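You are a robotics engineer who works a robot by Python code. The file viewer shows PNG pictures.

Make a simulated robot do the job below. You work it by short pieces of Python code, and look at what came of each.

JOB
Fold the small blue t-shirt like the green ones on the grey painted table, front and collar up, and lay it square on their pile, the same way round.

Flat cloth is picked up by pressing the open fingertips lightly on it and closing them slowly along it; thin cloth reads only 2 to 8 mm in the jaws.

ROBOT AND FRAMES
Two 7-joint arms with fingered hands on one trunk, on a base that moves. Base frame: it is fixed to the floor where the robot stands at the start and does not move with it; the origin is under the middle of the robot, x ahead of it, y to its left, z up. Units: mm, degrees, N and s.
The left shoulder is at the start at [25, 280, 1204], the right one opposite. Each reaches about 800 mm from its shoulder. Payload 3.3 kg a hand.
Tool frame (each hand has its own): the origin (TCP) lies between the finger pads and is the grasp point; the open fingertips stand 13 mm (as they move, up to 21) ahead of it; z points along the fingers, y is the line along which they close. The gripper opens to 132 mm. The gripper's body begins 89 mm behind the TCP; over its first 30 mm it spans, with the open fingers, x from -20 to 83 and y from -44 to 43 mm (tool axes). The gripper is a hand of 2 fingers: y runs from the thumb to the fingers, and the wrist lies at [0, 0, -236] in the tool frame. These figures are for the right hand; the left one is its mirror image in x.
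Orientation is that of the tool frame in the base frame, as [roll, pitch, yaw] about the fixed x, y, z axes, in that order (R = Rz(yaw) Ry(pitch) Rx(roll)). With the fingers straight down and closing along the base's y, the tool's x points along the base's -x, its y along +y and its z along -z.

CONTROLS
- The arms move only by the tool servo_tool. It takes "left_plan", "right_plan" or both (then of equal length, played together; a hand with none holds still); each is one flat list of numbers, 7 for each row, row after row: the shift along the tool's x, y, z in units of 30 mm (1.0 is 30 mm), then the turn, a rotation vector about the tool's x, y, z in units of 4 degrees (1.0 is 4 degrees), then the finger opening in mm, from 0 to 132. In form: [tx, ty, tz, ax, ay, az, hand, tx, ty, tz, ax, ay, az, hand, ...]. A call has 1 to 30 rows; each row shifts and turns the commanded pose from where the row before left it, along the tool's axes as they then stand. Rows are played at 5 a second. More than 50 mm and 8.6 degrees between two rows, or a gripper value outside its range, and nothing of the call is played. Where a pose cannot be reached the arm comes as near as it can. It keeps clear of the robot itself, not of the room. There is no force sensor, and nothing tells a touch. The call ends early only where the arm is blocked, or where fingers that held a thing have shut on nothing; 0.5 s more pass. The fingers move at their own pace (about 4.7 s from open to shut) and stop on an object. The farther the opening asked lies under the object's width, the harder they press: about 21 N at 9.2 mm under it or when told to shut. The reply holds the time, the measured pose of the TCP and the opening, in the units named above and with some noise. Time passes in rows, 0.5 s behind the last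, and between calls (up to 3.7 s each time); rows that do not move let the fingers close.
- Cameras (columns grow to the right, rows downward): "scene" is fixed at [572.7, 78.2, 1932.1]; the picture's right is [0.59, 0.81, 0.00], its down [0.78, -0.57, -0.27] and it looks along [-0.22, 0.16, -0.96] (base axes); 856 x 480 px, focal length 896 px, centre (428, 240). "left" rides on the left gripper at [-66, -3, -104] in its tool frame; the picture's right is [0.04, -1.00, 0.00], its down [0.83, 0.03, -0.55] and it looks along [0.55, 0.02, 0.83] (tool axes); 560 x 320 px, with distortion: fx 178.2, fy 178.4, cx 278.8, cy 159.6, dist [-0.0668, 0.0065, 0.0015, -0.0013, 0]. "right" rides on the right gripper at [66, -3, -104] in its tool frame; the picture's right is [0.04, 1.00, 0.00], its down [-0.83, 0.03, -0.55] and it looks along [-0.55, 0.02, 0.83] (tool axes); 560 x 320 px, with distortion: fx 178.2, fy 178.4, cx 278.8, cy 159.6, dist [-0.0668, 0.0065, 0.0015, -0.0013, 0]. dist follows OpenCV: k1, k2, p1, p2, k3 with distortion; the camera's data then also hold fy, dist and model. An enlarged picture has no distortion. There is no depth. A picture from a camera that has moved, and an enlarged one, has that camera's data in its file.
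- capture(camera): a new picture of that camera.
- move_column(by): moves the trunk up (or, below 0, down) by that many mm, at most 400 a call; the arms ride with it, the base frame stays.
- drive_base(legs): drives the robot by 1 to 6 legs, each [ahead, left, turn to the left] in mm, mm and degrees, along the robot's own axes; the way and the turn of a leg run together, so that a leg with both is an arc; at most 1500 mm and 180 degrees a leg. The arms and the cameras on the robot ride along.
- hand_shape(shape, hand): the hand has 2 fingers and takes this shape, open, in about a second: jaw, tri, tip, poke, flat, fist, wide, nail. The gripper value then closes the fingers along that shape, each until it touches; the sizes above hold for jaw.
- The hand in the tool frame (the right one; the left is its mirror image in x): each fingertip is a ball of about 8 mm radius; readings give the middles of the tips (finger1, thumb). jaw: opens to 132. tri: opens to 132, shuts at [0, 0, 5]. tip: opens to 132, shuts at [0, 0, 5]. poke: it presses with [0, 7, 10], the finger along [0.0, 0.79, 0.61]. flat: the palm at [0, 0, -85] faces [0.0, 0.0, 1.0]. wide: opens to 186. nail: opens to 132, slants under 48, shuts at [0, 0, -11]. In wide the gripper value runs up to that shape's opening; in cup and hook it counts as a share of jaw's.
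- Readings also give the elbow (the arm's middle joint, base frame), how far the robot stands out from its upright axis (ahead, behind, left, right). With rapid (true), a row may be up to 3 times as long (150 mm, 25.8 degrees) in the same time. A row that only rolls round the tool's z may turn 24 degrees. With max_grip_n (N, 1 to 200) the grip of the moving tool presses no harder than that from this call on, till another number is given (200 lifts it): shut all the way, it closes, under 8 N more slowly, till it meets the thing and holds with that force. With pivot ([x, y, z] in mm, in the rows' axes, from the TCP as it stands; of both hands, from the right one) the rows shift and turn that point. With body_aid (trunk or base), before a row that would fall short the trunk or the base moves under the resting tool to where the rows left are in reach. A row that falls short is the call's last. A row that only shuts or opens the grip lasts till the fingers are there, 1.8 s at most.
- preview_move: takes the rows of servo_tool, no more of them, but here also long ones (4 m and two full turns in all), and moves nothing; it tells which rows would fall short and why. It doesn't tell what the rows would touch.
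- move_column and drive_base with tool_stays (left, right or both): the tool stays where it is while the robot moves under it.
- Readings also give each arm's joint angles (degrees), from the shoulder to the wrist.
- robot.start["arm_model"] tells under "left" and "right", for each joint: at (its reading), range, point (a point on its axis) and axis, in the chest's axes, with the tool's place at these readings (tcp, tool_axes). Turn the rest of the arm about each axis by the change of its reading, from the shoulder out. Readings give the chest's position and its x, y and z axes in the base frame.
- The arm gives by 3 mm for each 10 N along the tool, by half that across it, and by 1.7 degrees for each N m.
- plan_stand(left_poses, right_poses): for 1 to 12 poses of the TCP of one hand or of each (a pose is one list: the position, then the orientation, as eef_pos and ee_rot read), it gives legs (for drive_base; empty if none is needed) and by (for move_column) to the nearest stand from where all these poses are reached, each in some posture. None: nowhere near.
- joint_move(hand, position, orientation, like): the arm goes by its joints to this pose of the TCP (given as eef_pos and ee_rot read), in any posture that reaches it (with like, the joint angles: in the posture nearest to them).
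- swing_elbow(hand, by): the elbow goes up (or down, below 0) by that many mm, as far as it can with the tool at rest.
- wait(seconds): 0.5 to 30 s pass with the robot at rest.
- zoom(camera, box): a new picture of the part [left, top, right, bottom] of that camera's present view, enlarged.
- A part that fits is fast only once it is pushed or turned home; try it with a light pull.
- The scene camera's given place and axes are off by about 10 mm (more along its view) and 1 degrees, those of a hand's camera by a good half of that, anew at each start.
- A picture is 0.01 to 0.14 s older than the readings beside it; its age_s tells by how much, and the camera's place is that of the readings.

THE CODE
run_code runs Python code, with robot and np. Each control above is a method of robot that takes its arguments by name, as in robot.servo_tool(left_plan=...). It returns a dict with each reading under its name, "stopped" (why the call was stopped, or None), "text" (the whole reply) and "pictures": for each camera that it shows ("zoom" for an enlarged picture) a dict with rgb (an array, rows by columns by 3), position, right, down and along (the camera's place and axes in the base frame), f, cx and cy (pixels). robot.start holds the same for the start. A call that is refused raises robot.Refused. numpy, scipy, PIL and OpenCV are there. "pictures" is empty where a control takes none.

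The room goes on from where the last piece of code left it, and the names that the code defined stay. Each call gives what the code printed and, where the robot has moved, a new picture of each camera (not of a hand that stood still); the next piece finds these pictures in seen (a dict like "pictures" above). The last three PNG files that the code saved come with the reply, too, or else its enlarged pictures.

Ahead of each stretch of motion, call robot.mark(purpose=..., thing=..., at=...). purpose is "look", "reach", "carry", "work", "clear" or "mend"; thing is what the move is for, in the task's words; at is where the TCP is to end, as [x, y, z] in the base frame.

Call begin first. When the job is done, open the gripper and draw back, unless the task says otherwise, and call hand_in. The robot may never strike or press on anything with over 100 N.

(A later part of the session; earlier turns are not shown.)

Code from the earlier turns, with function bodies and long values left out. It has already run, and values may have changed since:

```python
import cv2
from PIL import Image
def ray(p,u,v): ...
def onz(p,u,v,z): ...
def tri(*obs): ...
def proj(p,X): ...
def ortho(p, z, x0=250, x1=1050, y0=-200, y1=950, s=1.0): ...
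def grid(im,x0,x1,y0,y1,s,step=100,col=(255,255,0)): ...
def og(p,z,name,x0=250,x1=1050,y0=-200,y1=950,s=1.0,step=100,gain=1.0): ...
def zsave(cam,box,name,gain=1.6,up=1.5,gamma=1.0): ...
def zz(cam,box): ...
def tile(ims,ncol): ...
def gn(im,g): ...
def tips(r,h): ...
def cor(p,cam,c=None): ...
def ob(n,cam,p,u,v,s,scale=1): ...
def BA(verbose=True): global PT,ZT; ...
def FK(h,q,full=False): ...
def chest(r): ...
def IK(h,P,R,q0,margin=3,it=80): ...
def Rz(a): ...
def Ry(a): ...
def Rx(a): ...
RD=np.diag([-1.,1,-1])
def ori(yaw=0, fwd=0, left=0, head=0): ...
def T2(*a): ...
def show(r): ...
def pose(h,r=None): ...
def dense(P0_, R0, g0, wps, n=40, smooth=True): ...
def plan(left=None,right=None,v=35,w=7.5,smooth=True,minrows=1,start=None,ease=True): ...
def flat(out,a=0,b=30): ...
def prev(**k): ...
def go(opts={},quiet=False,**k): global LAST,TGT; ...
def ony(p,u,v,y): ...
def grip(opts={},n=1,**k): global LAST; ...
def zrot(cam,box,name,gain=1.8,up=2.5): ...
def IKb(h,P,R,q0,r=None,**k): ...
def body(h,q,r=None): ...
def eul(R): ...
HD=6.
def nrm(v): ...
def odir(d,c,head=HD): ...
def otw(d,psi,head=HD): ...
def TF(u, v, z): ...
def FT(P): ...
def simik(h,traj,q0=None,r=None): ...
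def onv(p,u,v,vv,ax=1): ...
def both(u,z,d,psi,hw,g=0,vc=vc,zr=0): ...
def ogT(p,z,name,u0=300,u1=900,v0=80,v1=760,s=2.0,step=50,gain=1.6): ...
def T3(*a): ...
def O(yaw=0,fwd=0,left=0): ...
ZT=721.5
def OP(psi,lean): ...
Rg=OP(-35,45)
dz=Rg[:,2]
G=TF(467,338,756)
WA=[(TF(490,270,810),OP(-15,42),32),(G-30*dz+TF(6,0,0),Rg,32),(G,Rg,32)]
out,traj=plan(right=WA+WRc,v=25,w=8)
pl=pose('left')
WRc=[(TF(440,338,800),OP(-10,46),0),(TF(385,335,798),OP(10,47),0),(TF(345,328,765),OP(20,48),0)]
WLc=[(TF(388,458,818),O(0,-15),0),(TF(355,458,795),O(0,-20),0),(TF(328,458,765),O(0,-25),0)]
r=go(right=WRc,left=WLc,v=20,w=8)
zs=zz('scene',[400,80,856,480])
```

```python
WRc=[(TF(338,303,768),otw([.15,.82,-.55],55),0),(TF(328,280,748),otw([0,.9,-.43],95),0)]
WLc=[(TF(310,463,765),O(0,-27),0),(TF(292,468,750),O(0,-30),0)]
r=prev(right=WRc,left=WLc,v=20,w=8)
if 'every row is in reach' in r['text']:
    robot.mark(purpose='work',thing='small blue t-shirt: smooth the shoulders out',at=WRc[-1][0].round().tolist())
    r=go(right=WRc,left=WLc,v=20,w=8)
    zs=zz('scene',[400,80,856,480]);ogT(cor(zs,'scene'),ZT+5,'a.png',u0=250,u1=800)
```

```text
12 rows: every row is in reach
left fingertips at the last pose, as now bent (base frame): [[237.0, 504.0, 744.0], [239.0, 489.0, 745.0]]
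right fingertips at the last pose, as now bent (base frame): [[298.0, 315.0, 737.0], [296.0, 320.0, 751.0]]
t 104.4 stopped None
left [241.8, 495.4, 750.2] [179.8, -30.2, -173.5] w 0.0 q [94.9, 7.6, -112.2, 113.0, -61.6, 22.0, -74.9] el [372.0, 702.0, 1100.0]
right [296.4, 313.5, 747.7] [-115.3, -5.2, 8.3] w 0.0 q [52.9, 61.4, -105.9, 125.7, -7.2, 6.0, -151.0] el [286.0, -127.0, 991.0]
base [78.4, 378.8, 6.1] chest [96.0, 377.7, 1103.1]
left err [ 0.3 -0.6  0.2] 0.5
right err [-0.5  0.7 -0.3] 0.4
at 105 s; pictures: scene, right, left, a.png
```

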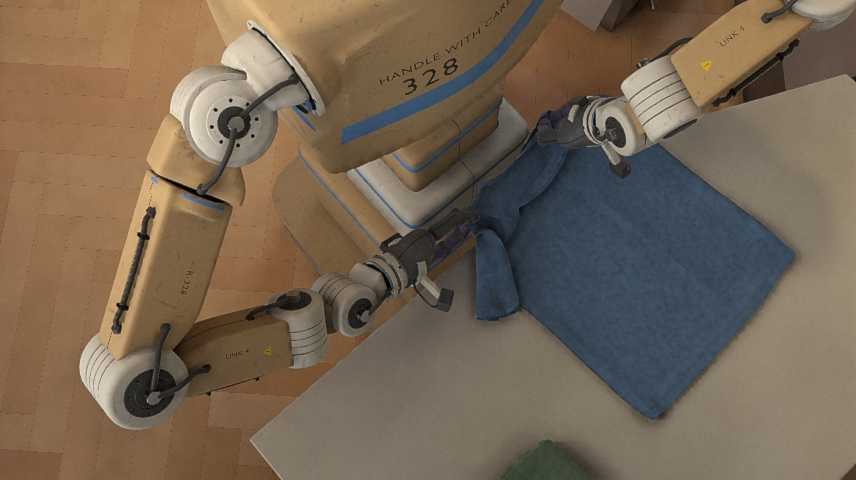

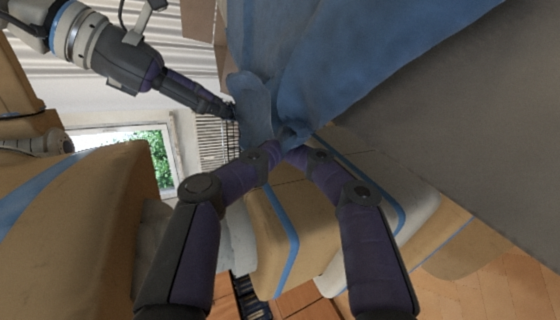

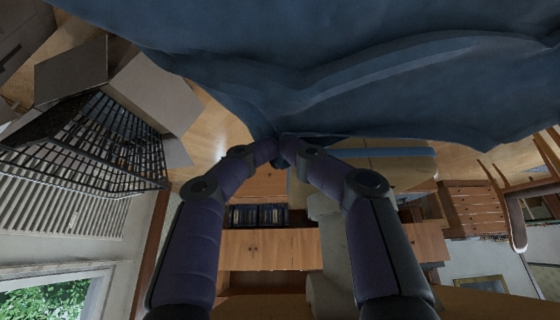

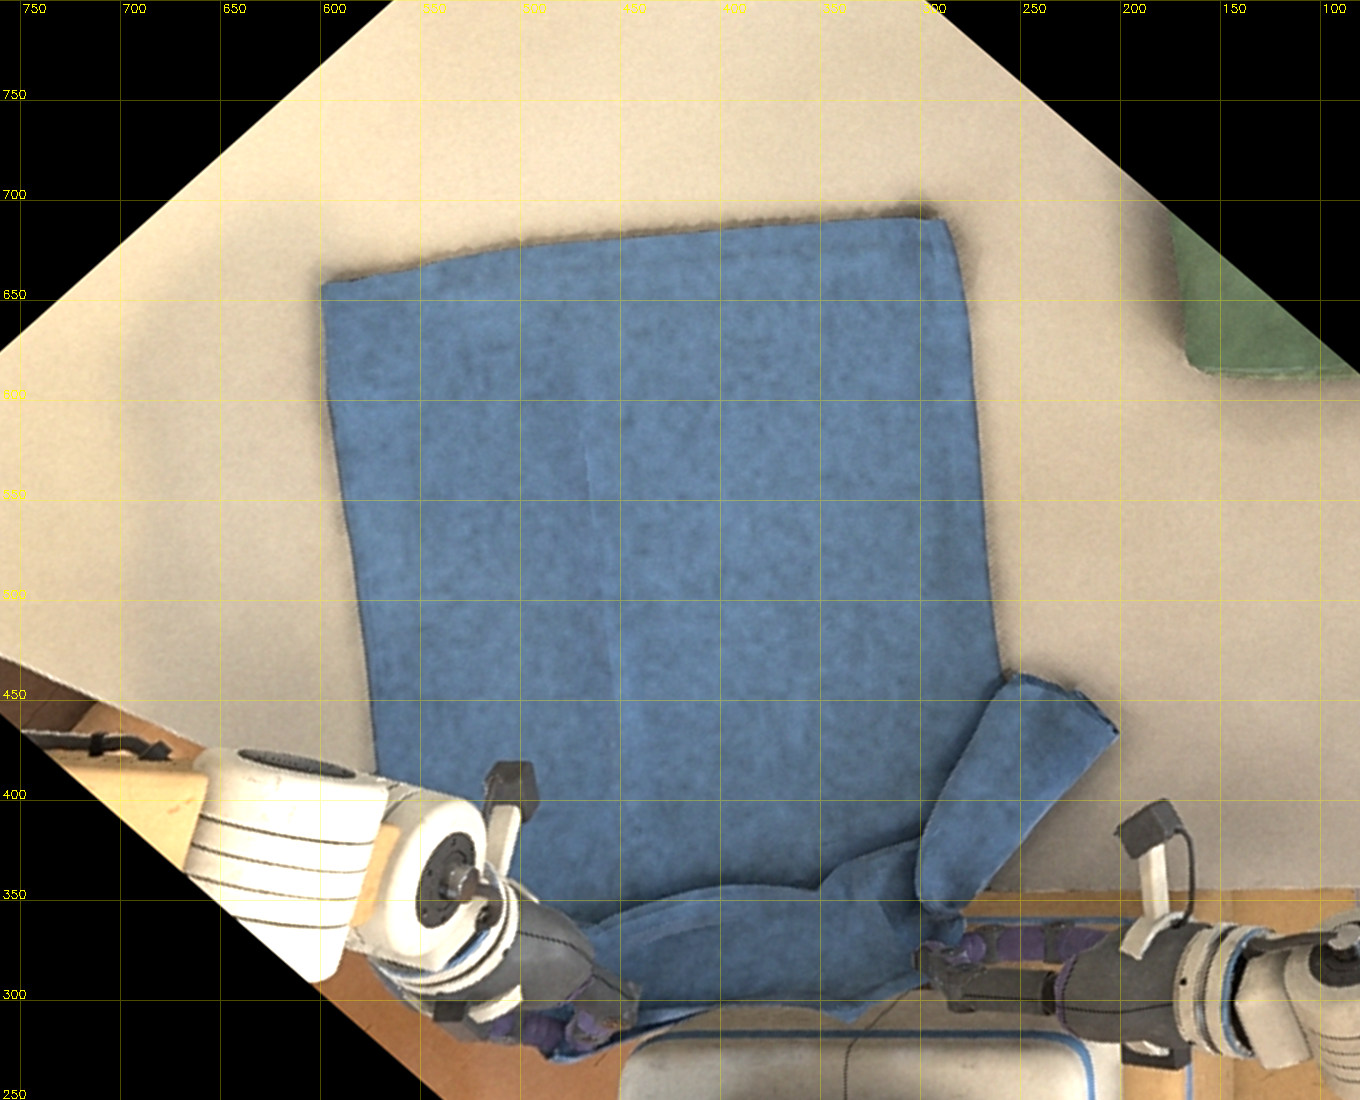

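```python
za=zrot('right',[200,0,440,170],'b.png',2.2,2.5)
zb=zrot('left',[60,0,560,180],'c.png',2.6,2.8)
zs=zrot('scene',[450,110,650,330],'a.png',2.2,1.8)
```

```text
at 105 s; pictures: b.png, c.png, a.png
```

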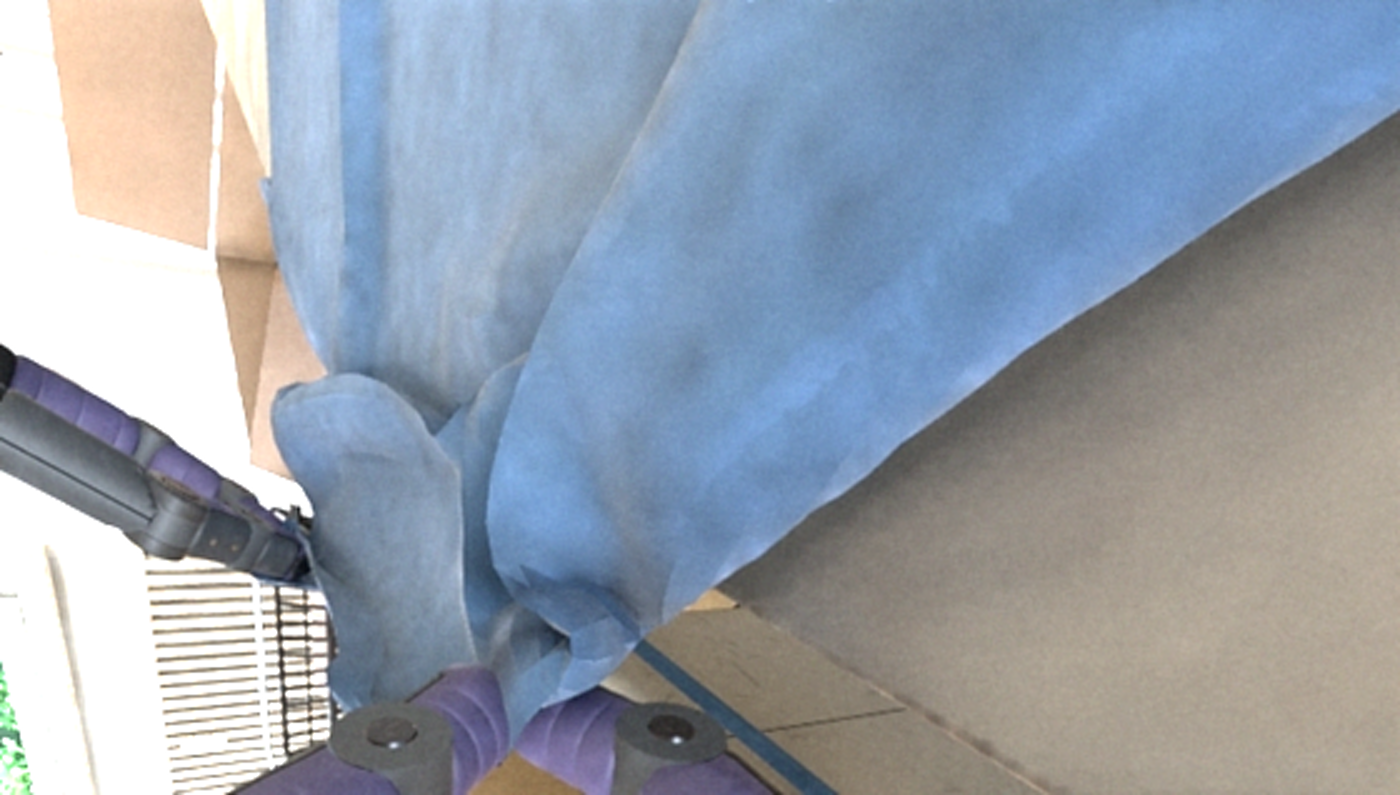

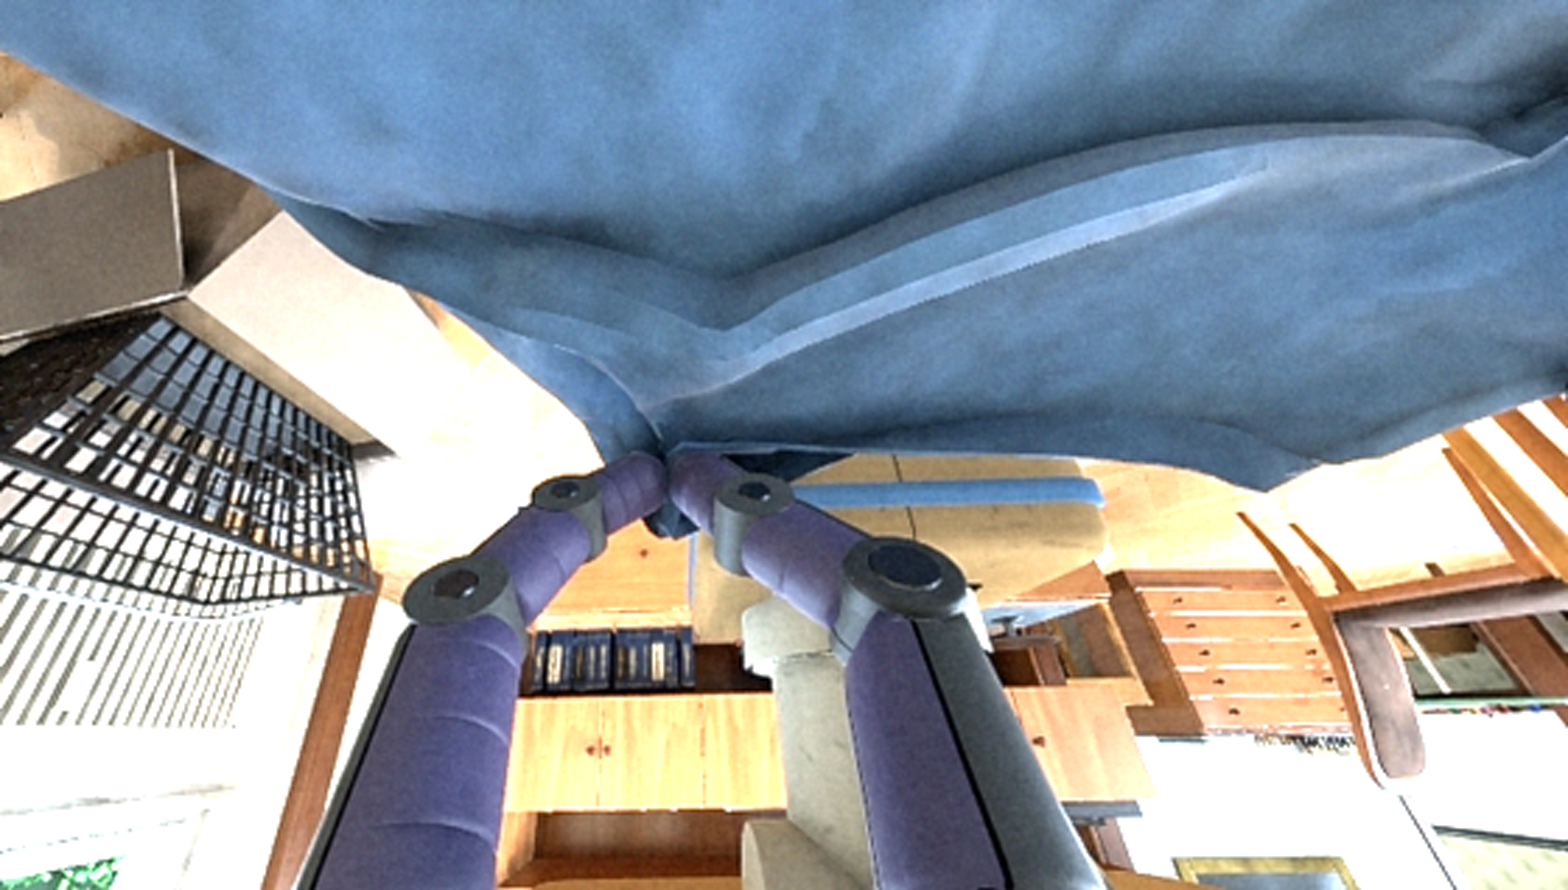

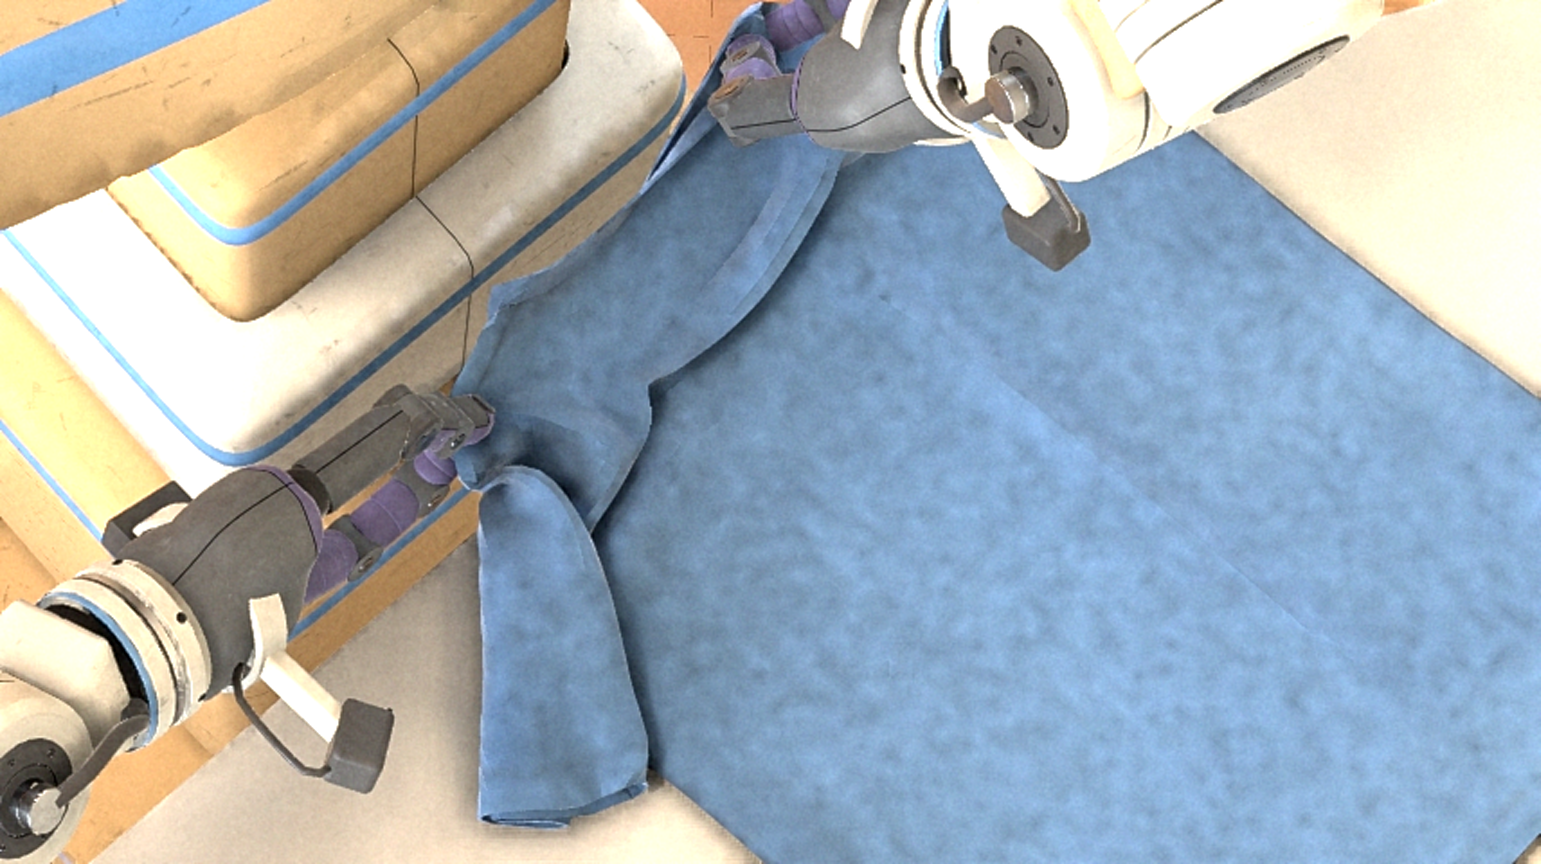

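```python
WRc=[(TF(385,275,860),otw([.1,.8,-.55],50),0),(TF(470,270,1020),otw([.1,.78,-.6],10),0),(TF(520,268,1160),otw([.15,.8,-.55],0),0)]
WLc=[(TF(365,460,885),O(10,-12,-8),0),(TF(462,455,1055),O(20,3,-25),0),(TF(520,452,1200),O(25,10,-42),0)]
out,traj=plan(left=WLc,right=WRc,v=30,w=8)
print(np.linalg.norm(traj['left'][0]-traj['right'][0],axis=1).round())
for h in traj: print(simik(h,traj[h])[::4].round())
r=prev(right=WRc,left=WLc,v=30,w=8)
```

```text
[190. 190. 189. 189. 188. 188. 188. 188. 188. 188. 188. 188. 188. 188. 188. 188. 189. 189. 188. 188. 188.]
[[  95.    8. -113.  112.  -62.   22.  -76.    0.]
 [ 105.   14. -104.  121.  -63.   23.  -66.    0.]
 [ 118.   20.  -96.  124.  -66.   28.  -60.    0.]
 [ 128.   29.  -90.  116.  -67.   35.  -63.    0.]
 [ 135.   32.  -88.  101.  -69.   41.  -67.    0.]
 [ 140.   32.  -87.   85.  -69.   46.  -70.    1.]]
[[  53.   61. -106.  125.   -7.    6. -150.    0.]
 [  61.   65. -101.  136.  -14.   -3. -113.    0.]
 [ 109.   58. -130.  141.  -11.   -3.  -59.   14.]
 [ 131.   55. -127.  135.  -17.   13.  -19.    0.]
 [ 141.   51. -120.  120.  -21.   31.    4.    0.]
 [ 146.   46. -115.  105.  -23.   43.   15.    2.]]
20 rows: every row is in reach
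left fingertips at the last pose, as now bent (base frame): [[465.0, 502.0, 1190.0], [473.0, 494.0, 1201.0]]
right fingertips at the last pose, as now bent (base frame): [[482.0, 328.0, 1156.0], [495.0, 327.0, 1157.0]]
at 105 s; pictures: scene
```

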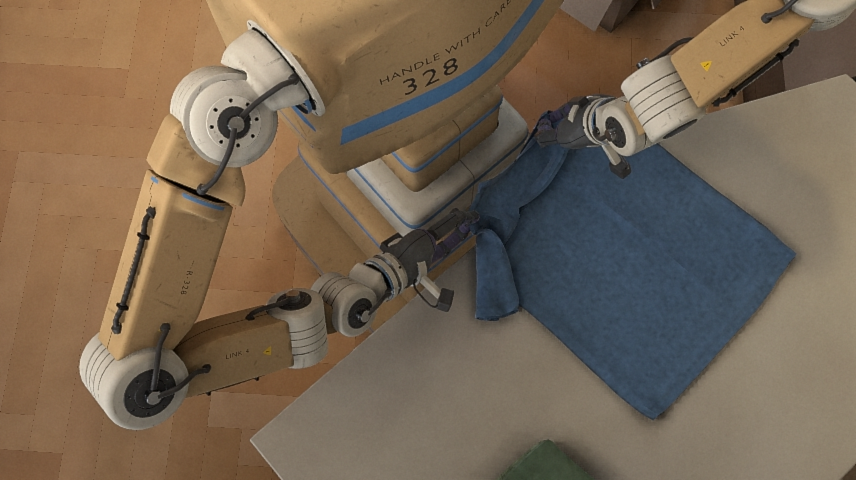

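```python
robot.mark(purpose='work',thing='small blue t-shirt: lift it so that the pleat hangs out',at=WRc[-1][0].round().tolist())
r=go(right=WRc,left=WLc,v=30,w=8)
```

```text
t 109.1 stopped None
left [468.4, 501.8, 1201.3] [-138.2, -9.3, -149.4] w 0.0 q [140.6, 30.9, -86.4, 84.9, -69.4, 46.5, -69.5] el [247.0, 803.0, 1299.0]
right [489.6, 322.5, 1160.1] [-171.4, 55.2, -84.0] w 0.0 q [123.5, 47.1, -77.5, 102.8, -54.8, 37.7, 3.4] el [347.0, -72.0, 1218.0]
base [78.4, 378.8, 6.1] chest [96.4, 378.6, 1103.3]
left err [-1.5 -2.1  1.3] 0.7
right err [0.5 1.6 0.1] 0.3
at 109 s; pictures: scene, right, left
```

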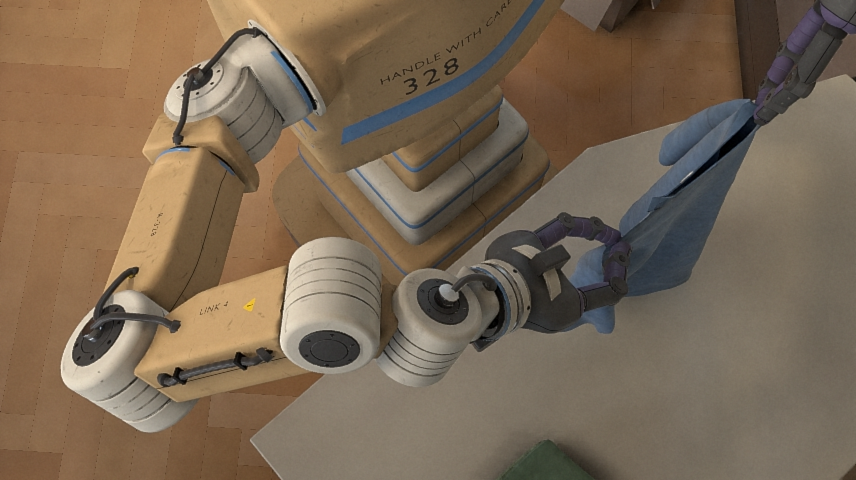

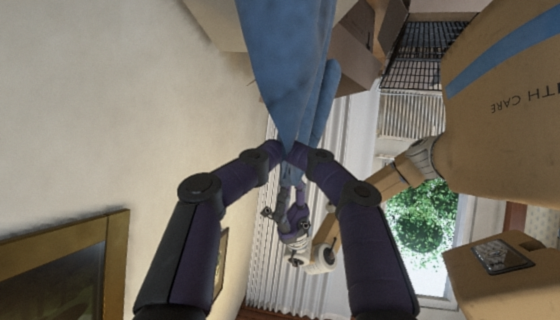

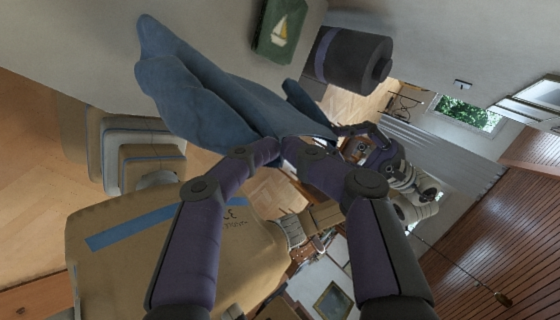

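```python
zb=zrot('left',[110,0,380,180],'c.png',2.4,2.6)
zs=zrot('scene',[550,80,800,350],'a.png',1.8,1.8)
za=zrot('right',[200,0,400,190],'b.png',1.6,2.2)
```

```text
at 113 s; pictures: c.png, a.png, b.png
```

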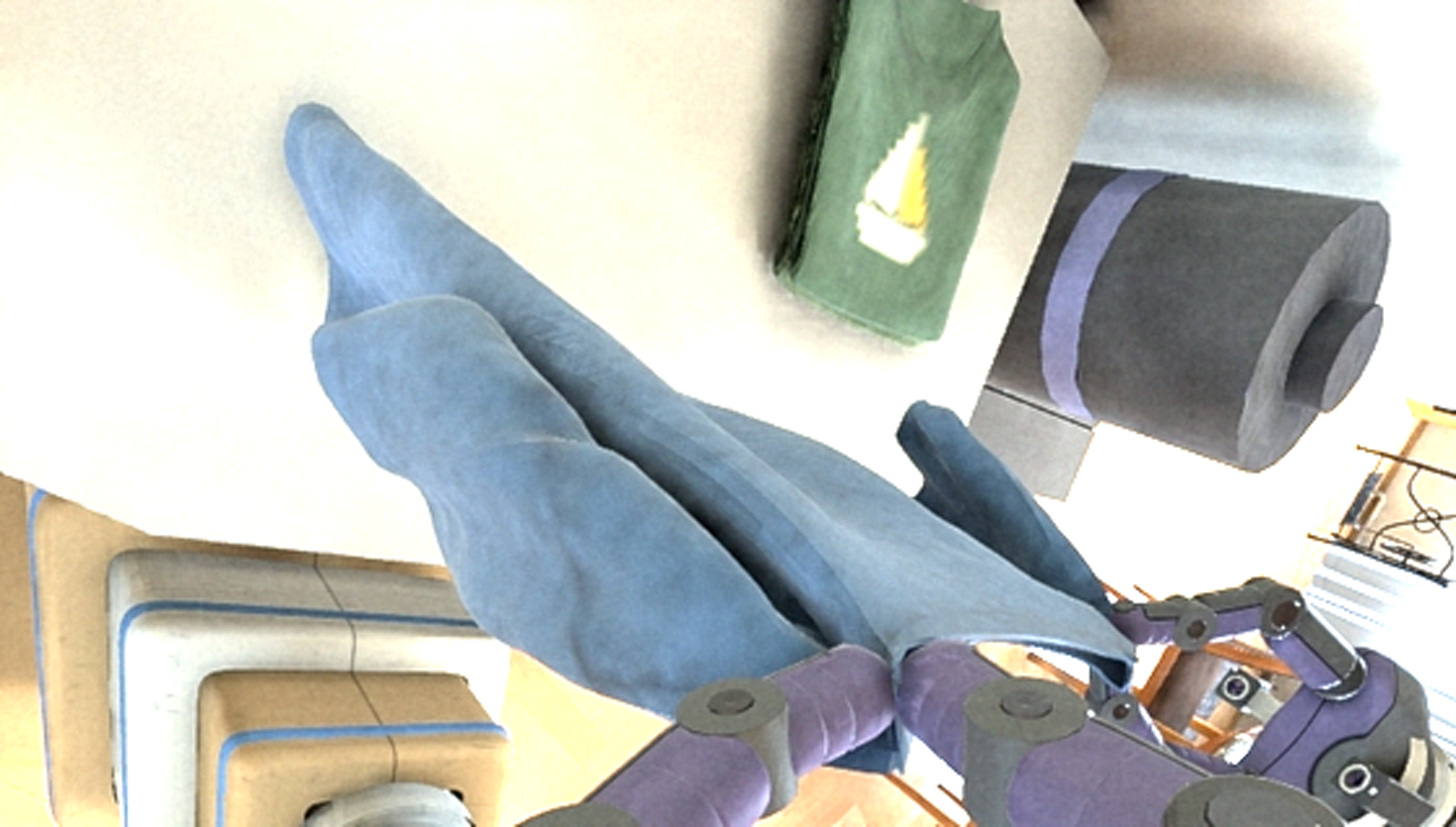

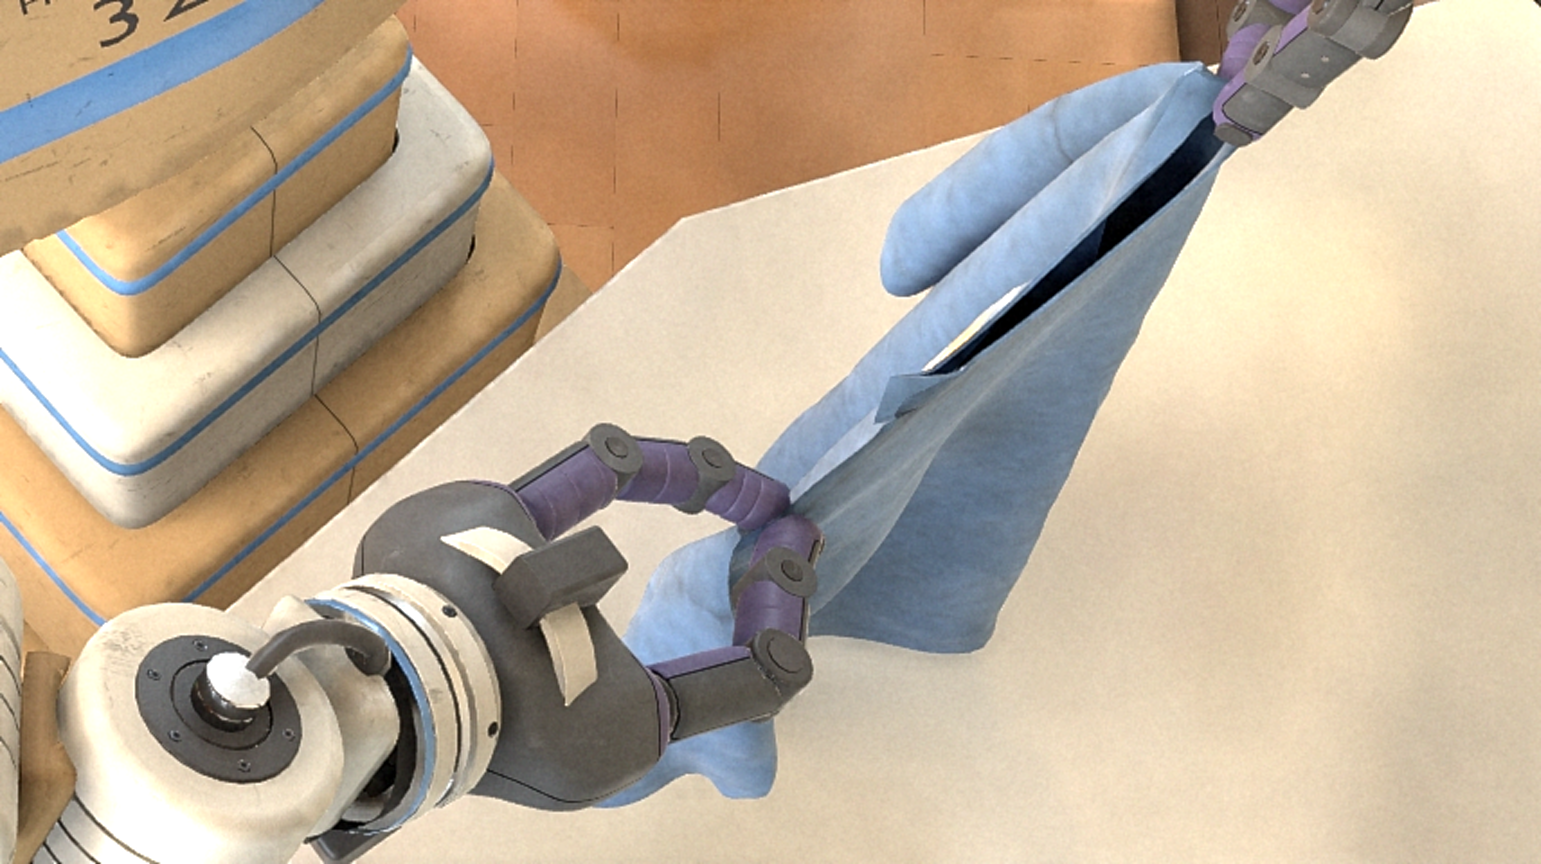

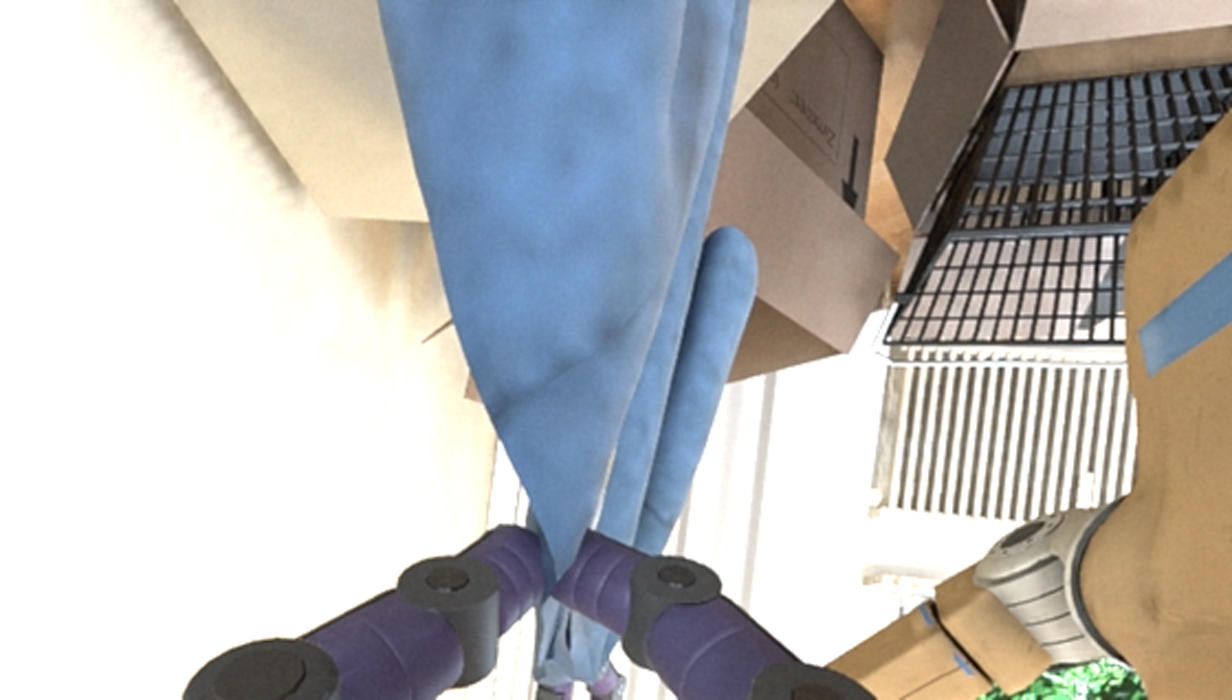

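```python
WRc=[(TF(520,320,1215),otw([.15,.72,-.66],0),0),(TF(520,375,1235),otw([.18,.66,-.72],0),0)]
WLc=[(TF(520,462,1135),O(40,8,-48),0),(TF(520,450,1070),O(55,5,-55),0)]
out,traj=plan(left=WLc,right=WRc,v=25,w=8)
print(np.linalg.norm(traj['left'][0]-traj['right'][0],axis=1).round())
WL2=[(TF(522,490,1085),O(65,3,-57),50),(TF(525,570,1010),OP(0,-62),60)]
r=prev(right=WRc+[WRc[-1]]*2,left=WLc+WL2,v=25,w=8)
if 'every row is in reach' in r['text']:
    robot.mark(purpose='work',thing='small blue t-shirt: change the left hand from collar to shoulder',at=WLc[-1][0].round().tolist())
    r=go(right=WRc,left=WLc,v=25,w=8)
    r=grip(left=30)
    robot.mark(purpose='reach',thing='small blue t-shirt, left shoulder',at=WL2[-1][0].round().tolist())
    r=go(left=WL2,v=25,w=8)
```

```text
[185. 178. 168. 164. 163. 168. 177. 181.]
14 rows: every row is in reach
left fingertips at the last pose, as now bent (base frame): [[455.0, 615.0, 1007.0], [470.0, 617.0, 1007.0]]
right fingertips at the last pose, as now bent (base frame): [[471.0, 432.0, 1229.0], [484.0, 431.0, 1231.0]]
t 115.3 stopped None
left [469.6, 503.3, 1070.8] [-137.8, -40.2, -132.2] w 0.0 q [109.4, 49.0, -77.2, 110.5, -49.8, 29.8, -36.0] el [263.0, 881.0, 1167.0]
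right [478.9, 428.7, 1233.4] [-169.6, 42.3, -84.2] w 0.0 q [143.9, 13.9, -87.1, 70.0, -66.7, 46.5, 1.0] el [328.0, 79.0, 1326.0]
base [78.4, 378.8, 6.1] chest [96.4, 380.1, 1102.4]
left err [-0.5  1.4  0.8] 0.5
right err [ 0.9  1.4 -1.6] 0.3
t 117.1 stopped None
left [469.8, 501.6, 1069.6] [-138.0, -40.0, -132.1] w 30.7 q [109.5, 48.6, -77.3, 110.4, -50.0, 29.6, -36.0] el [264.0, 880.0, 1167.0]
right [478.8, 428.3, 1234.5] [-169.6, 42.5, -84.2] w 0.0 q [143.9, 14.1, -87.0, 70.0, -66.6, 46.5, 1.0] el [328.0, 78.0, 1326.0]
base [78.4, 378.8, 6.1] chest [96.4, 380.0, 1102.4]
t 119.2 stopped None
left [463.4, 621.6, 1009.6] [179.8, -62.2, -83.8] w 59.2 q [97.0, 63.9, -78.8, 99.4, -53.3, 48.8, -29.2] el [208.0, 923.0, 1117.0]
right [478.8, 428.5, 1234.6] [-169.6, 42.4, -84.2] w 0.0 q [143.9, 14.2, -87.0, 70.1, -66.6, 46.5, 1.0] el [328.0, 78.0, 1326.0]
base [78.4, 378.8, 6.1] chest [96.3, 380.7, 1102.4]
left err [ 0.9 -0.2 -0.4] 0.2
at 119 s; pictures: scene, right, left
```

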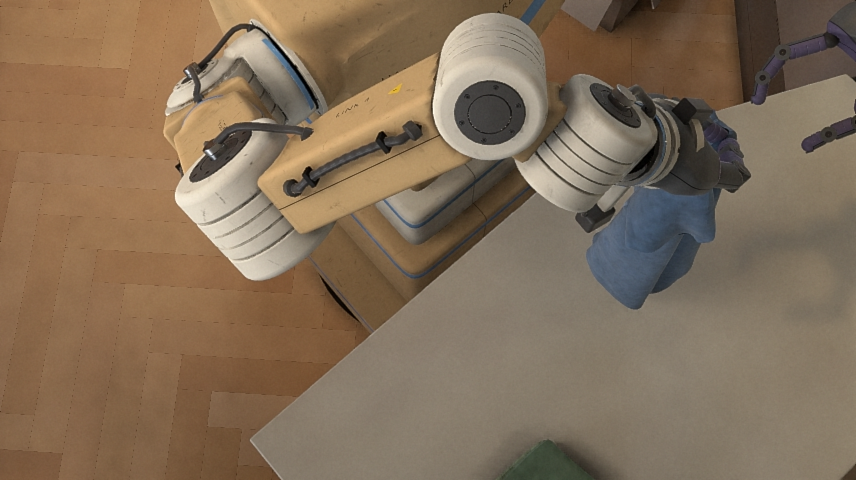

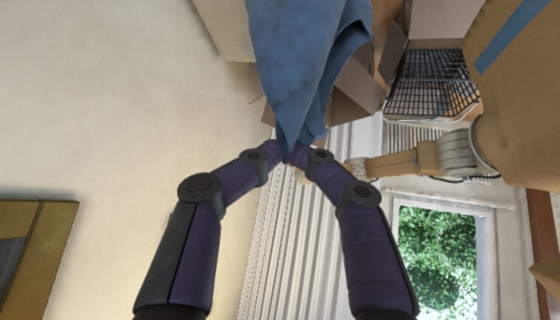

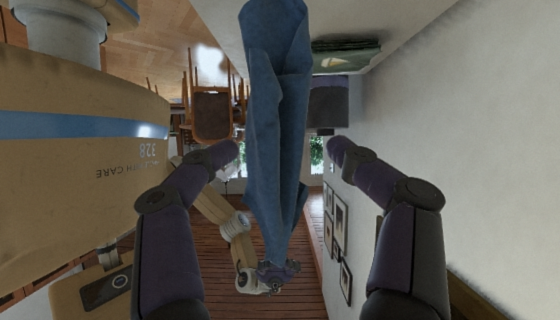

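```python
def zup(cam,box,name,gain=2.2,up=2.0):
    p=zz(cam,box);im=cv2.resize(gn(p['rgb'],gain),None,fx=up,fy=up,interpolation=cv2.INTER_CUBIC)
    Image.fromarray(im).save(name);return p
zb=zrot('left',[200,0,350,150],'a.png',2.6,2.8)
zc=zrot('left',[200,120,350,270],'b.png',2.6,2.8)
za=zrot('right',[220,0,420,160],'c.png',1.8,2.2)
```

```text
at 119 s; pictures: a.png, b.png, c.png
```

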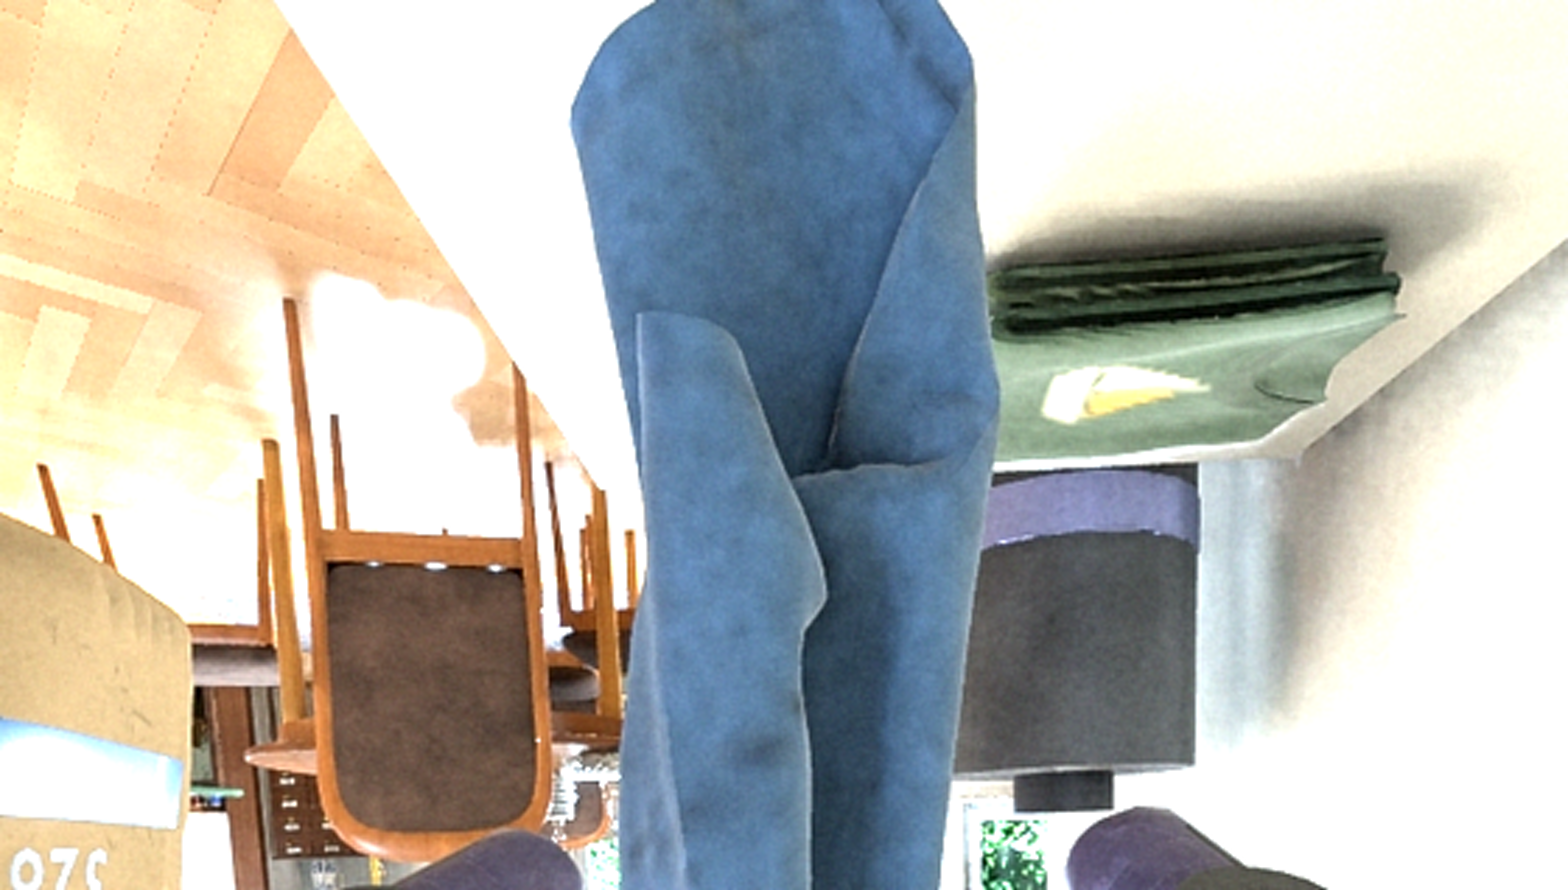

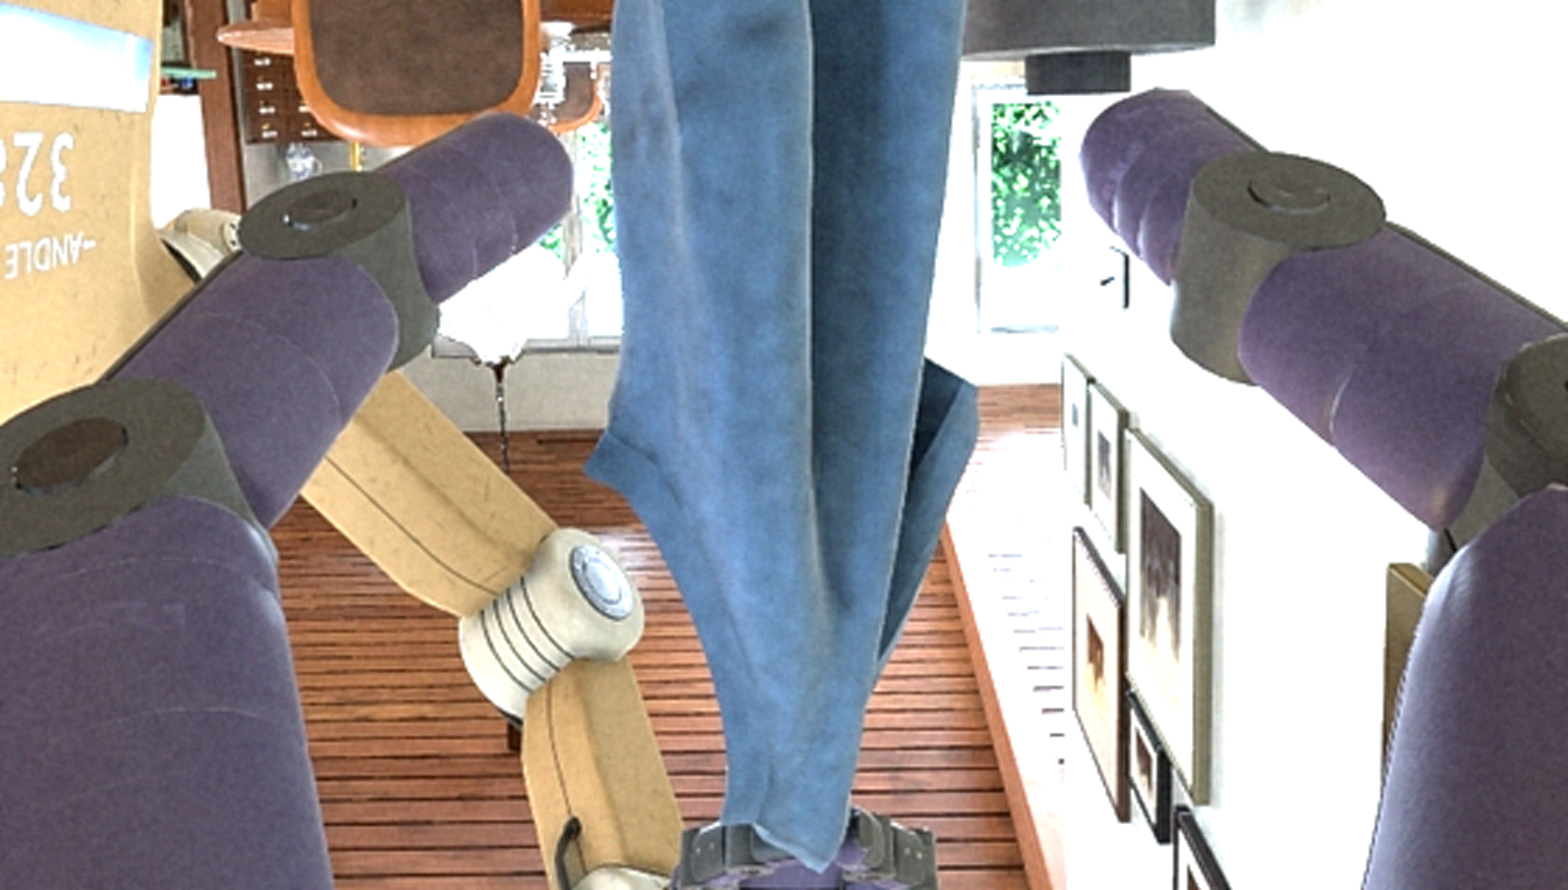

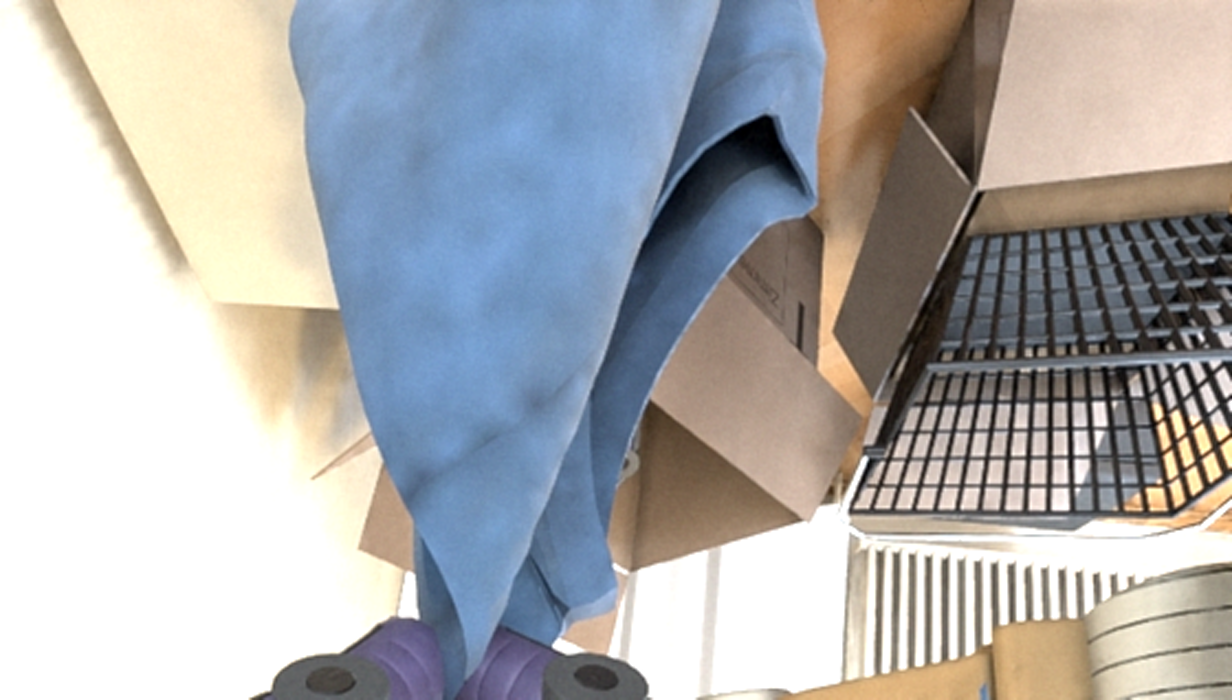

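```python
za=zrot('right',[320,0,413,53],'c.png',2.2,2.2)
za2=zrot('right',[300,10,393,63],'b.png',2.2,2.2)
zb2=zrot('left',[225,110,318,163],'a.png',3.0,2.2)
zs=zz('scene',[560,130,760,320]);Image.fromarray(gn(zs['rgb'],2)).save('d.png')
```

```text
at 119 s; pictures: b.png, a.png, d.png
```

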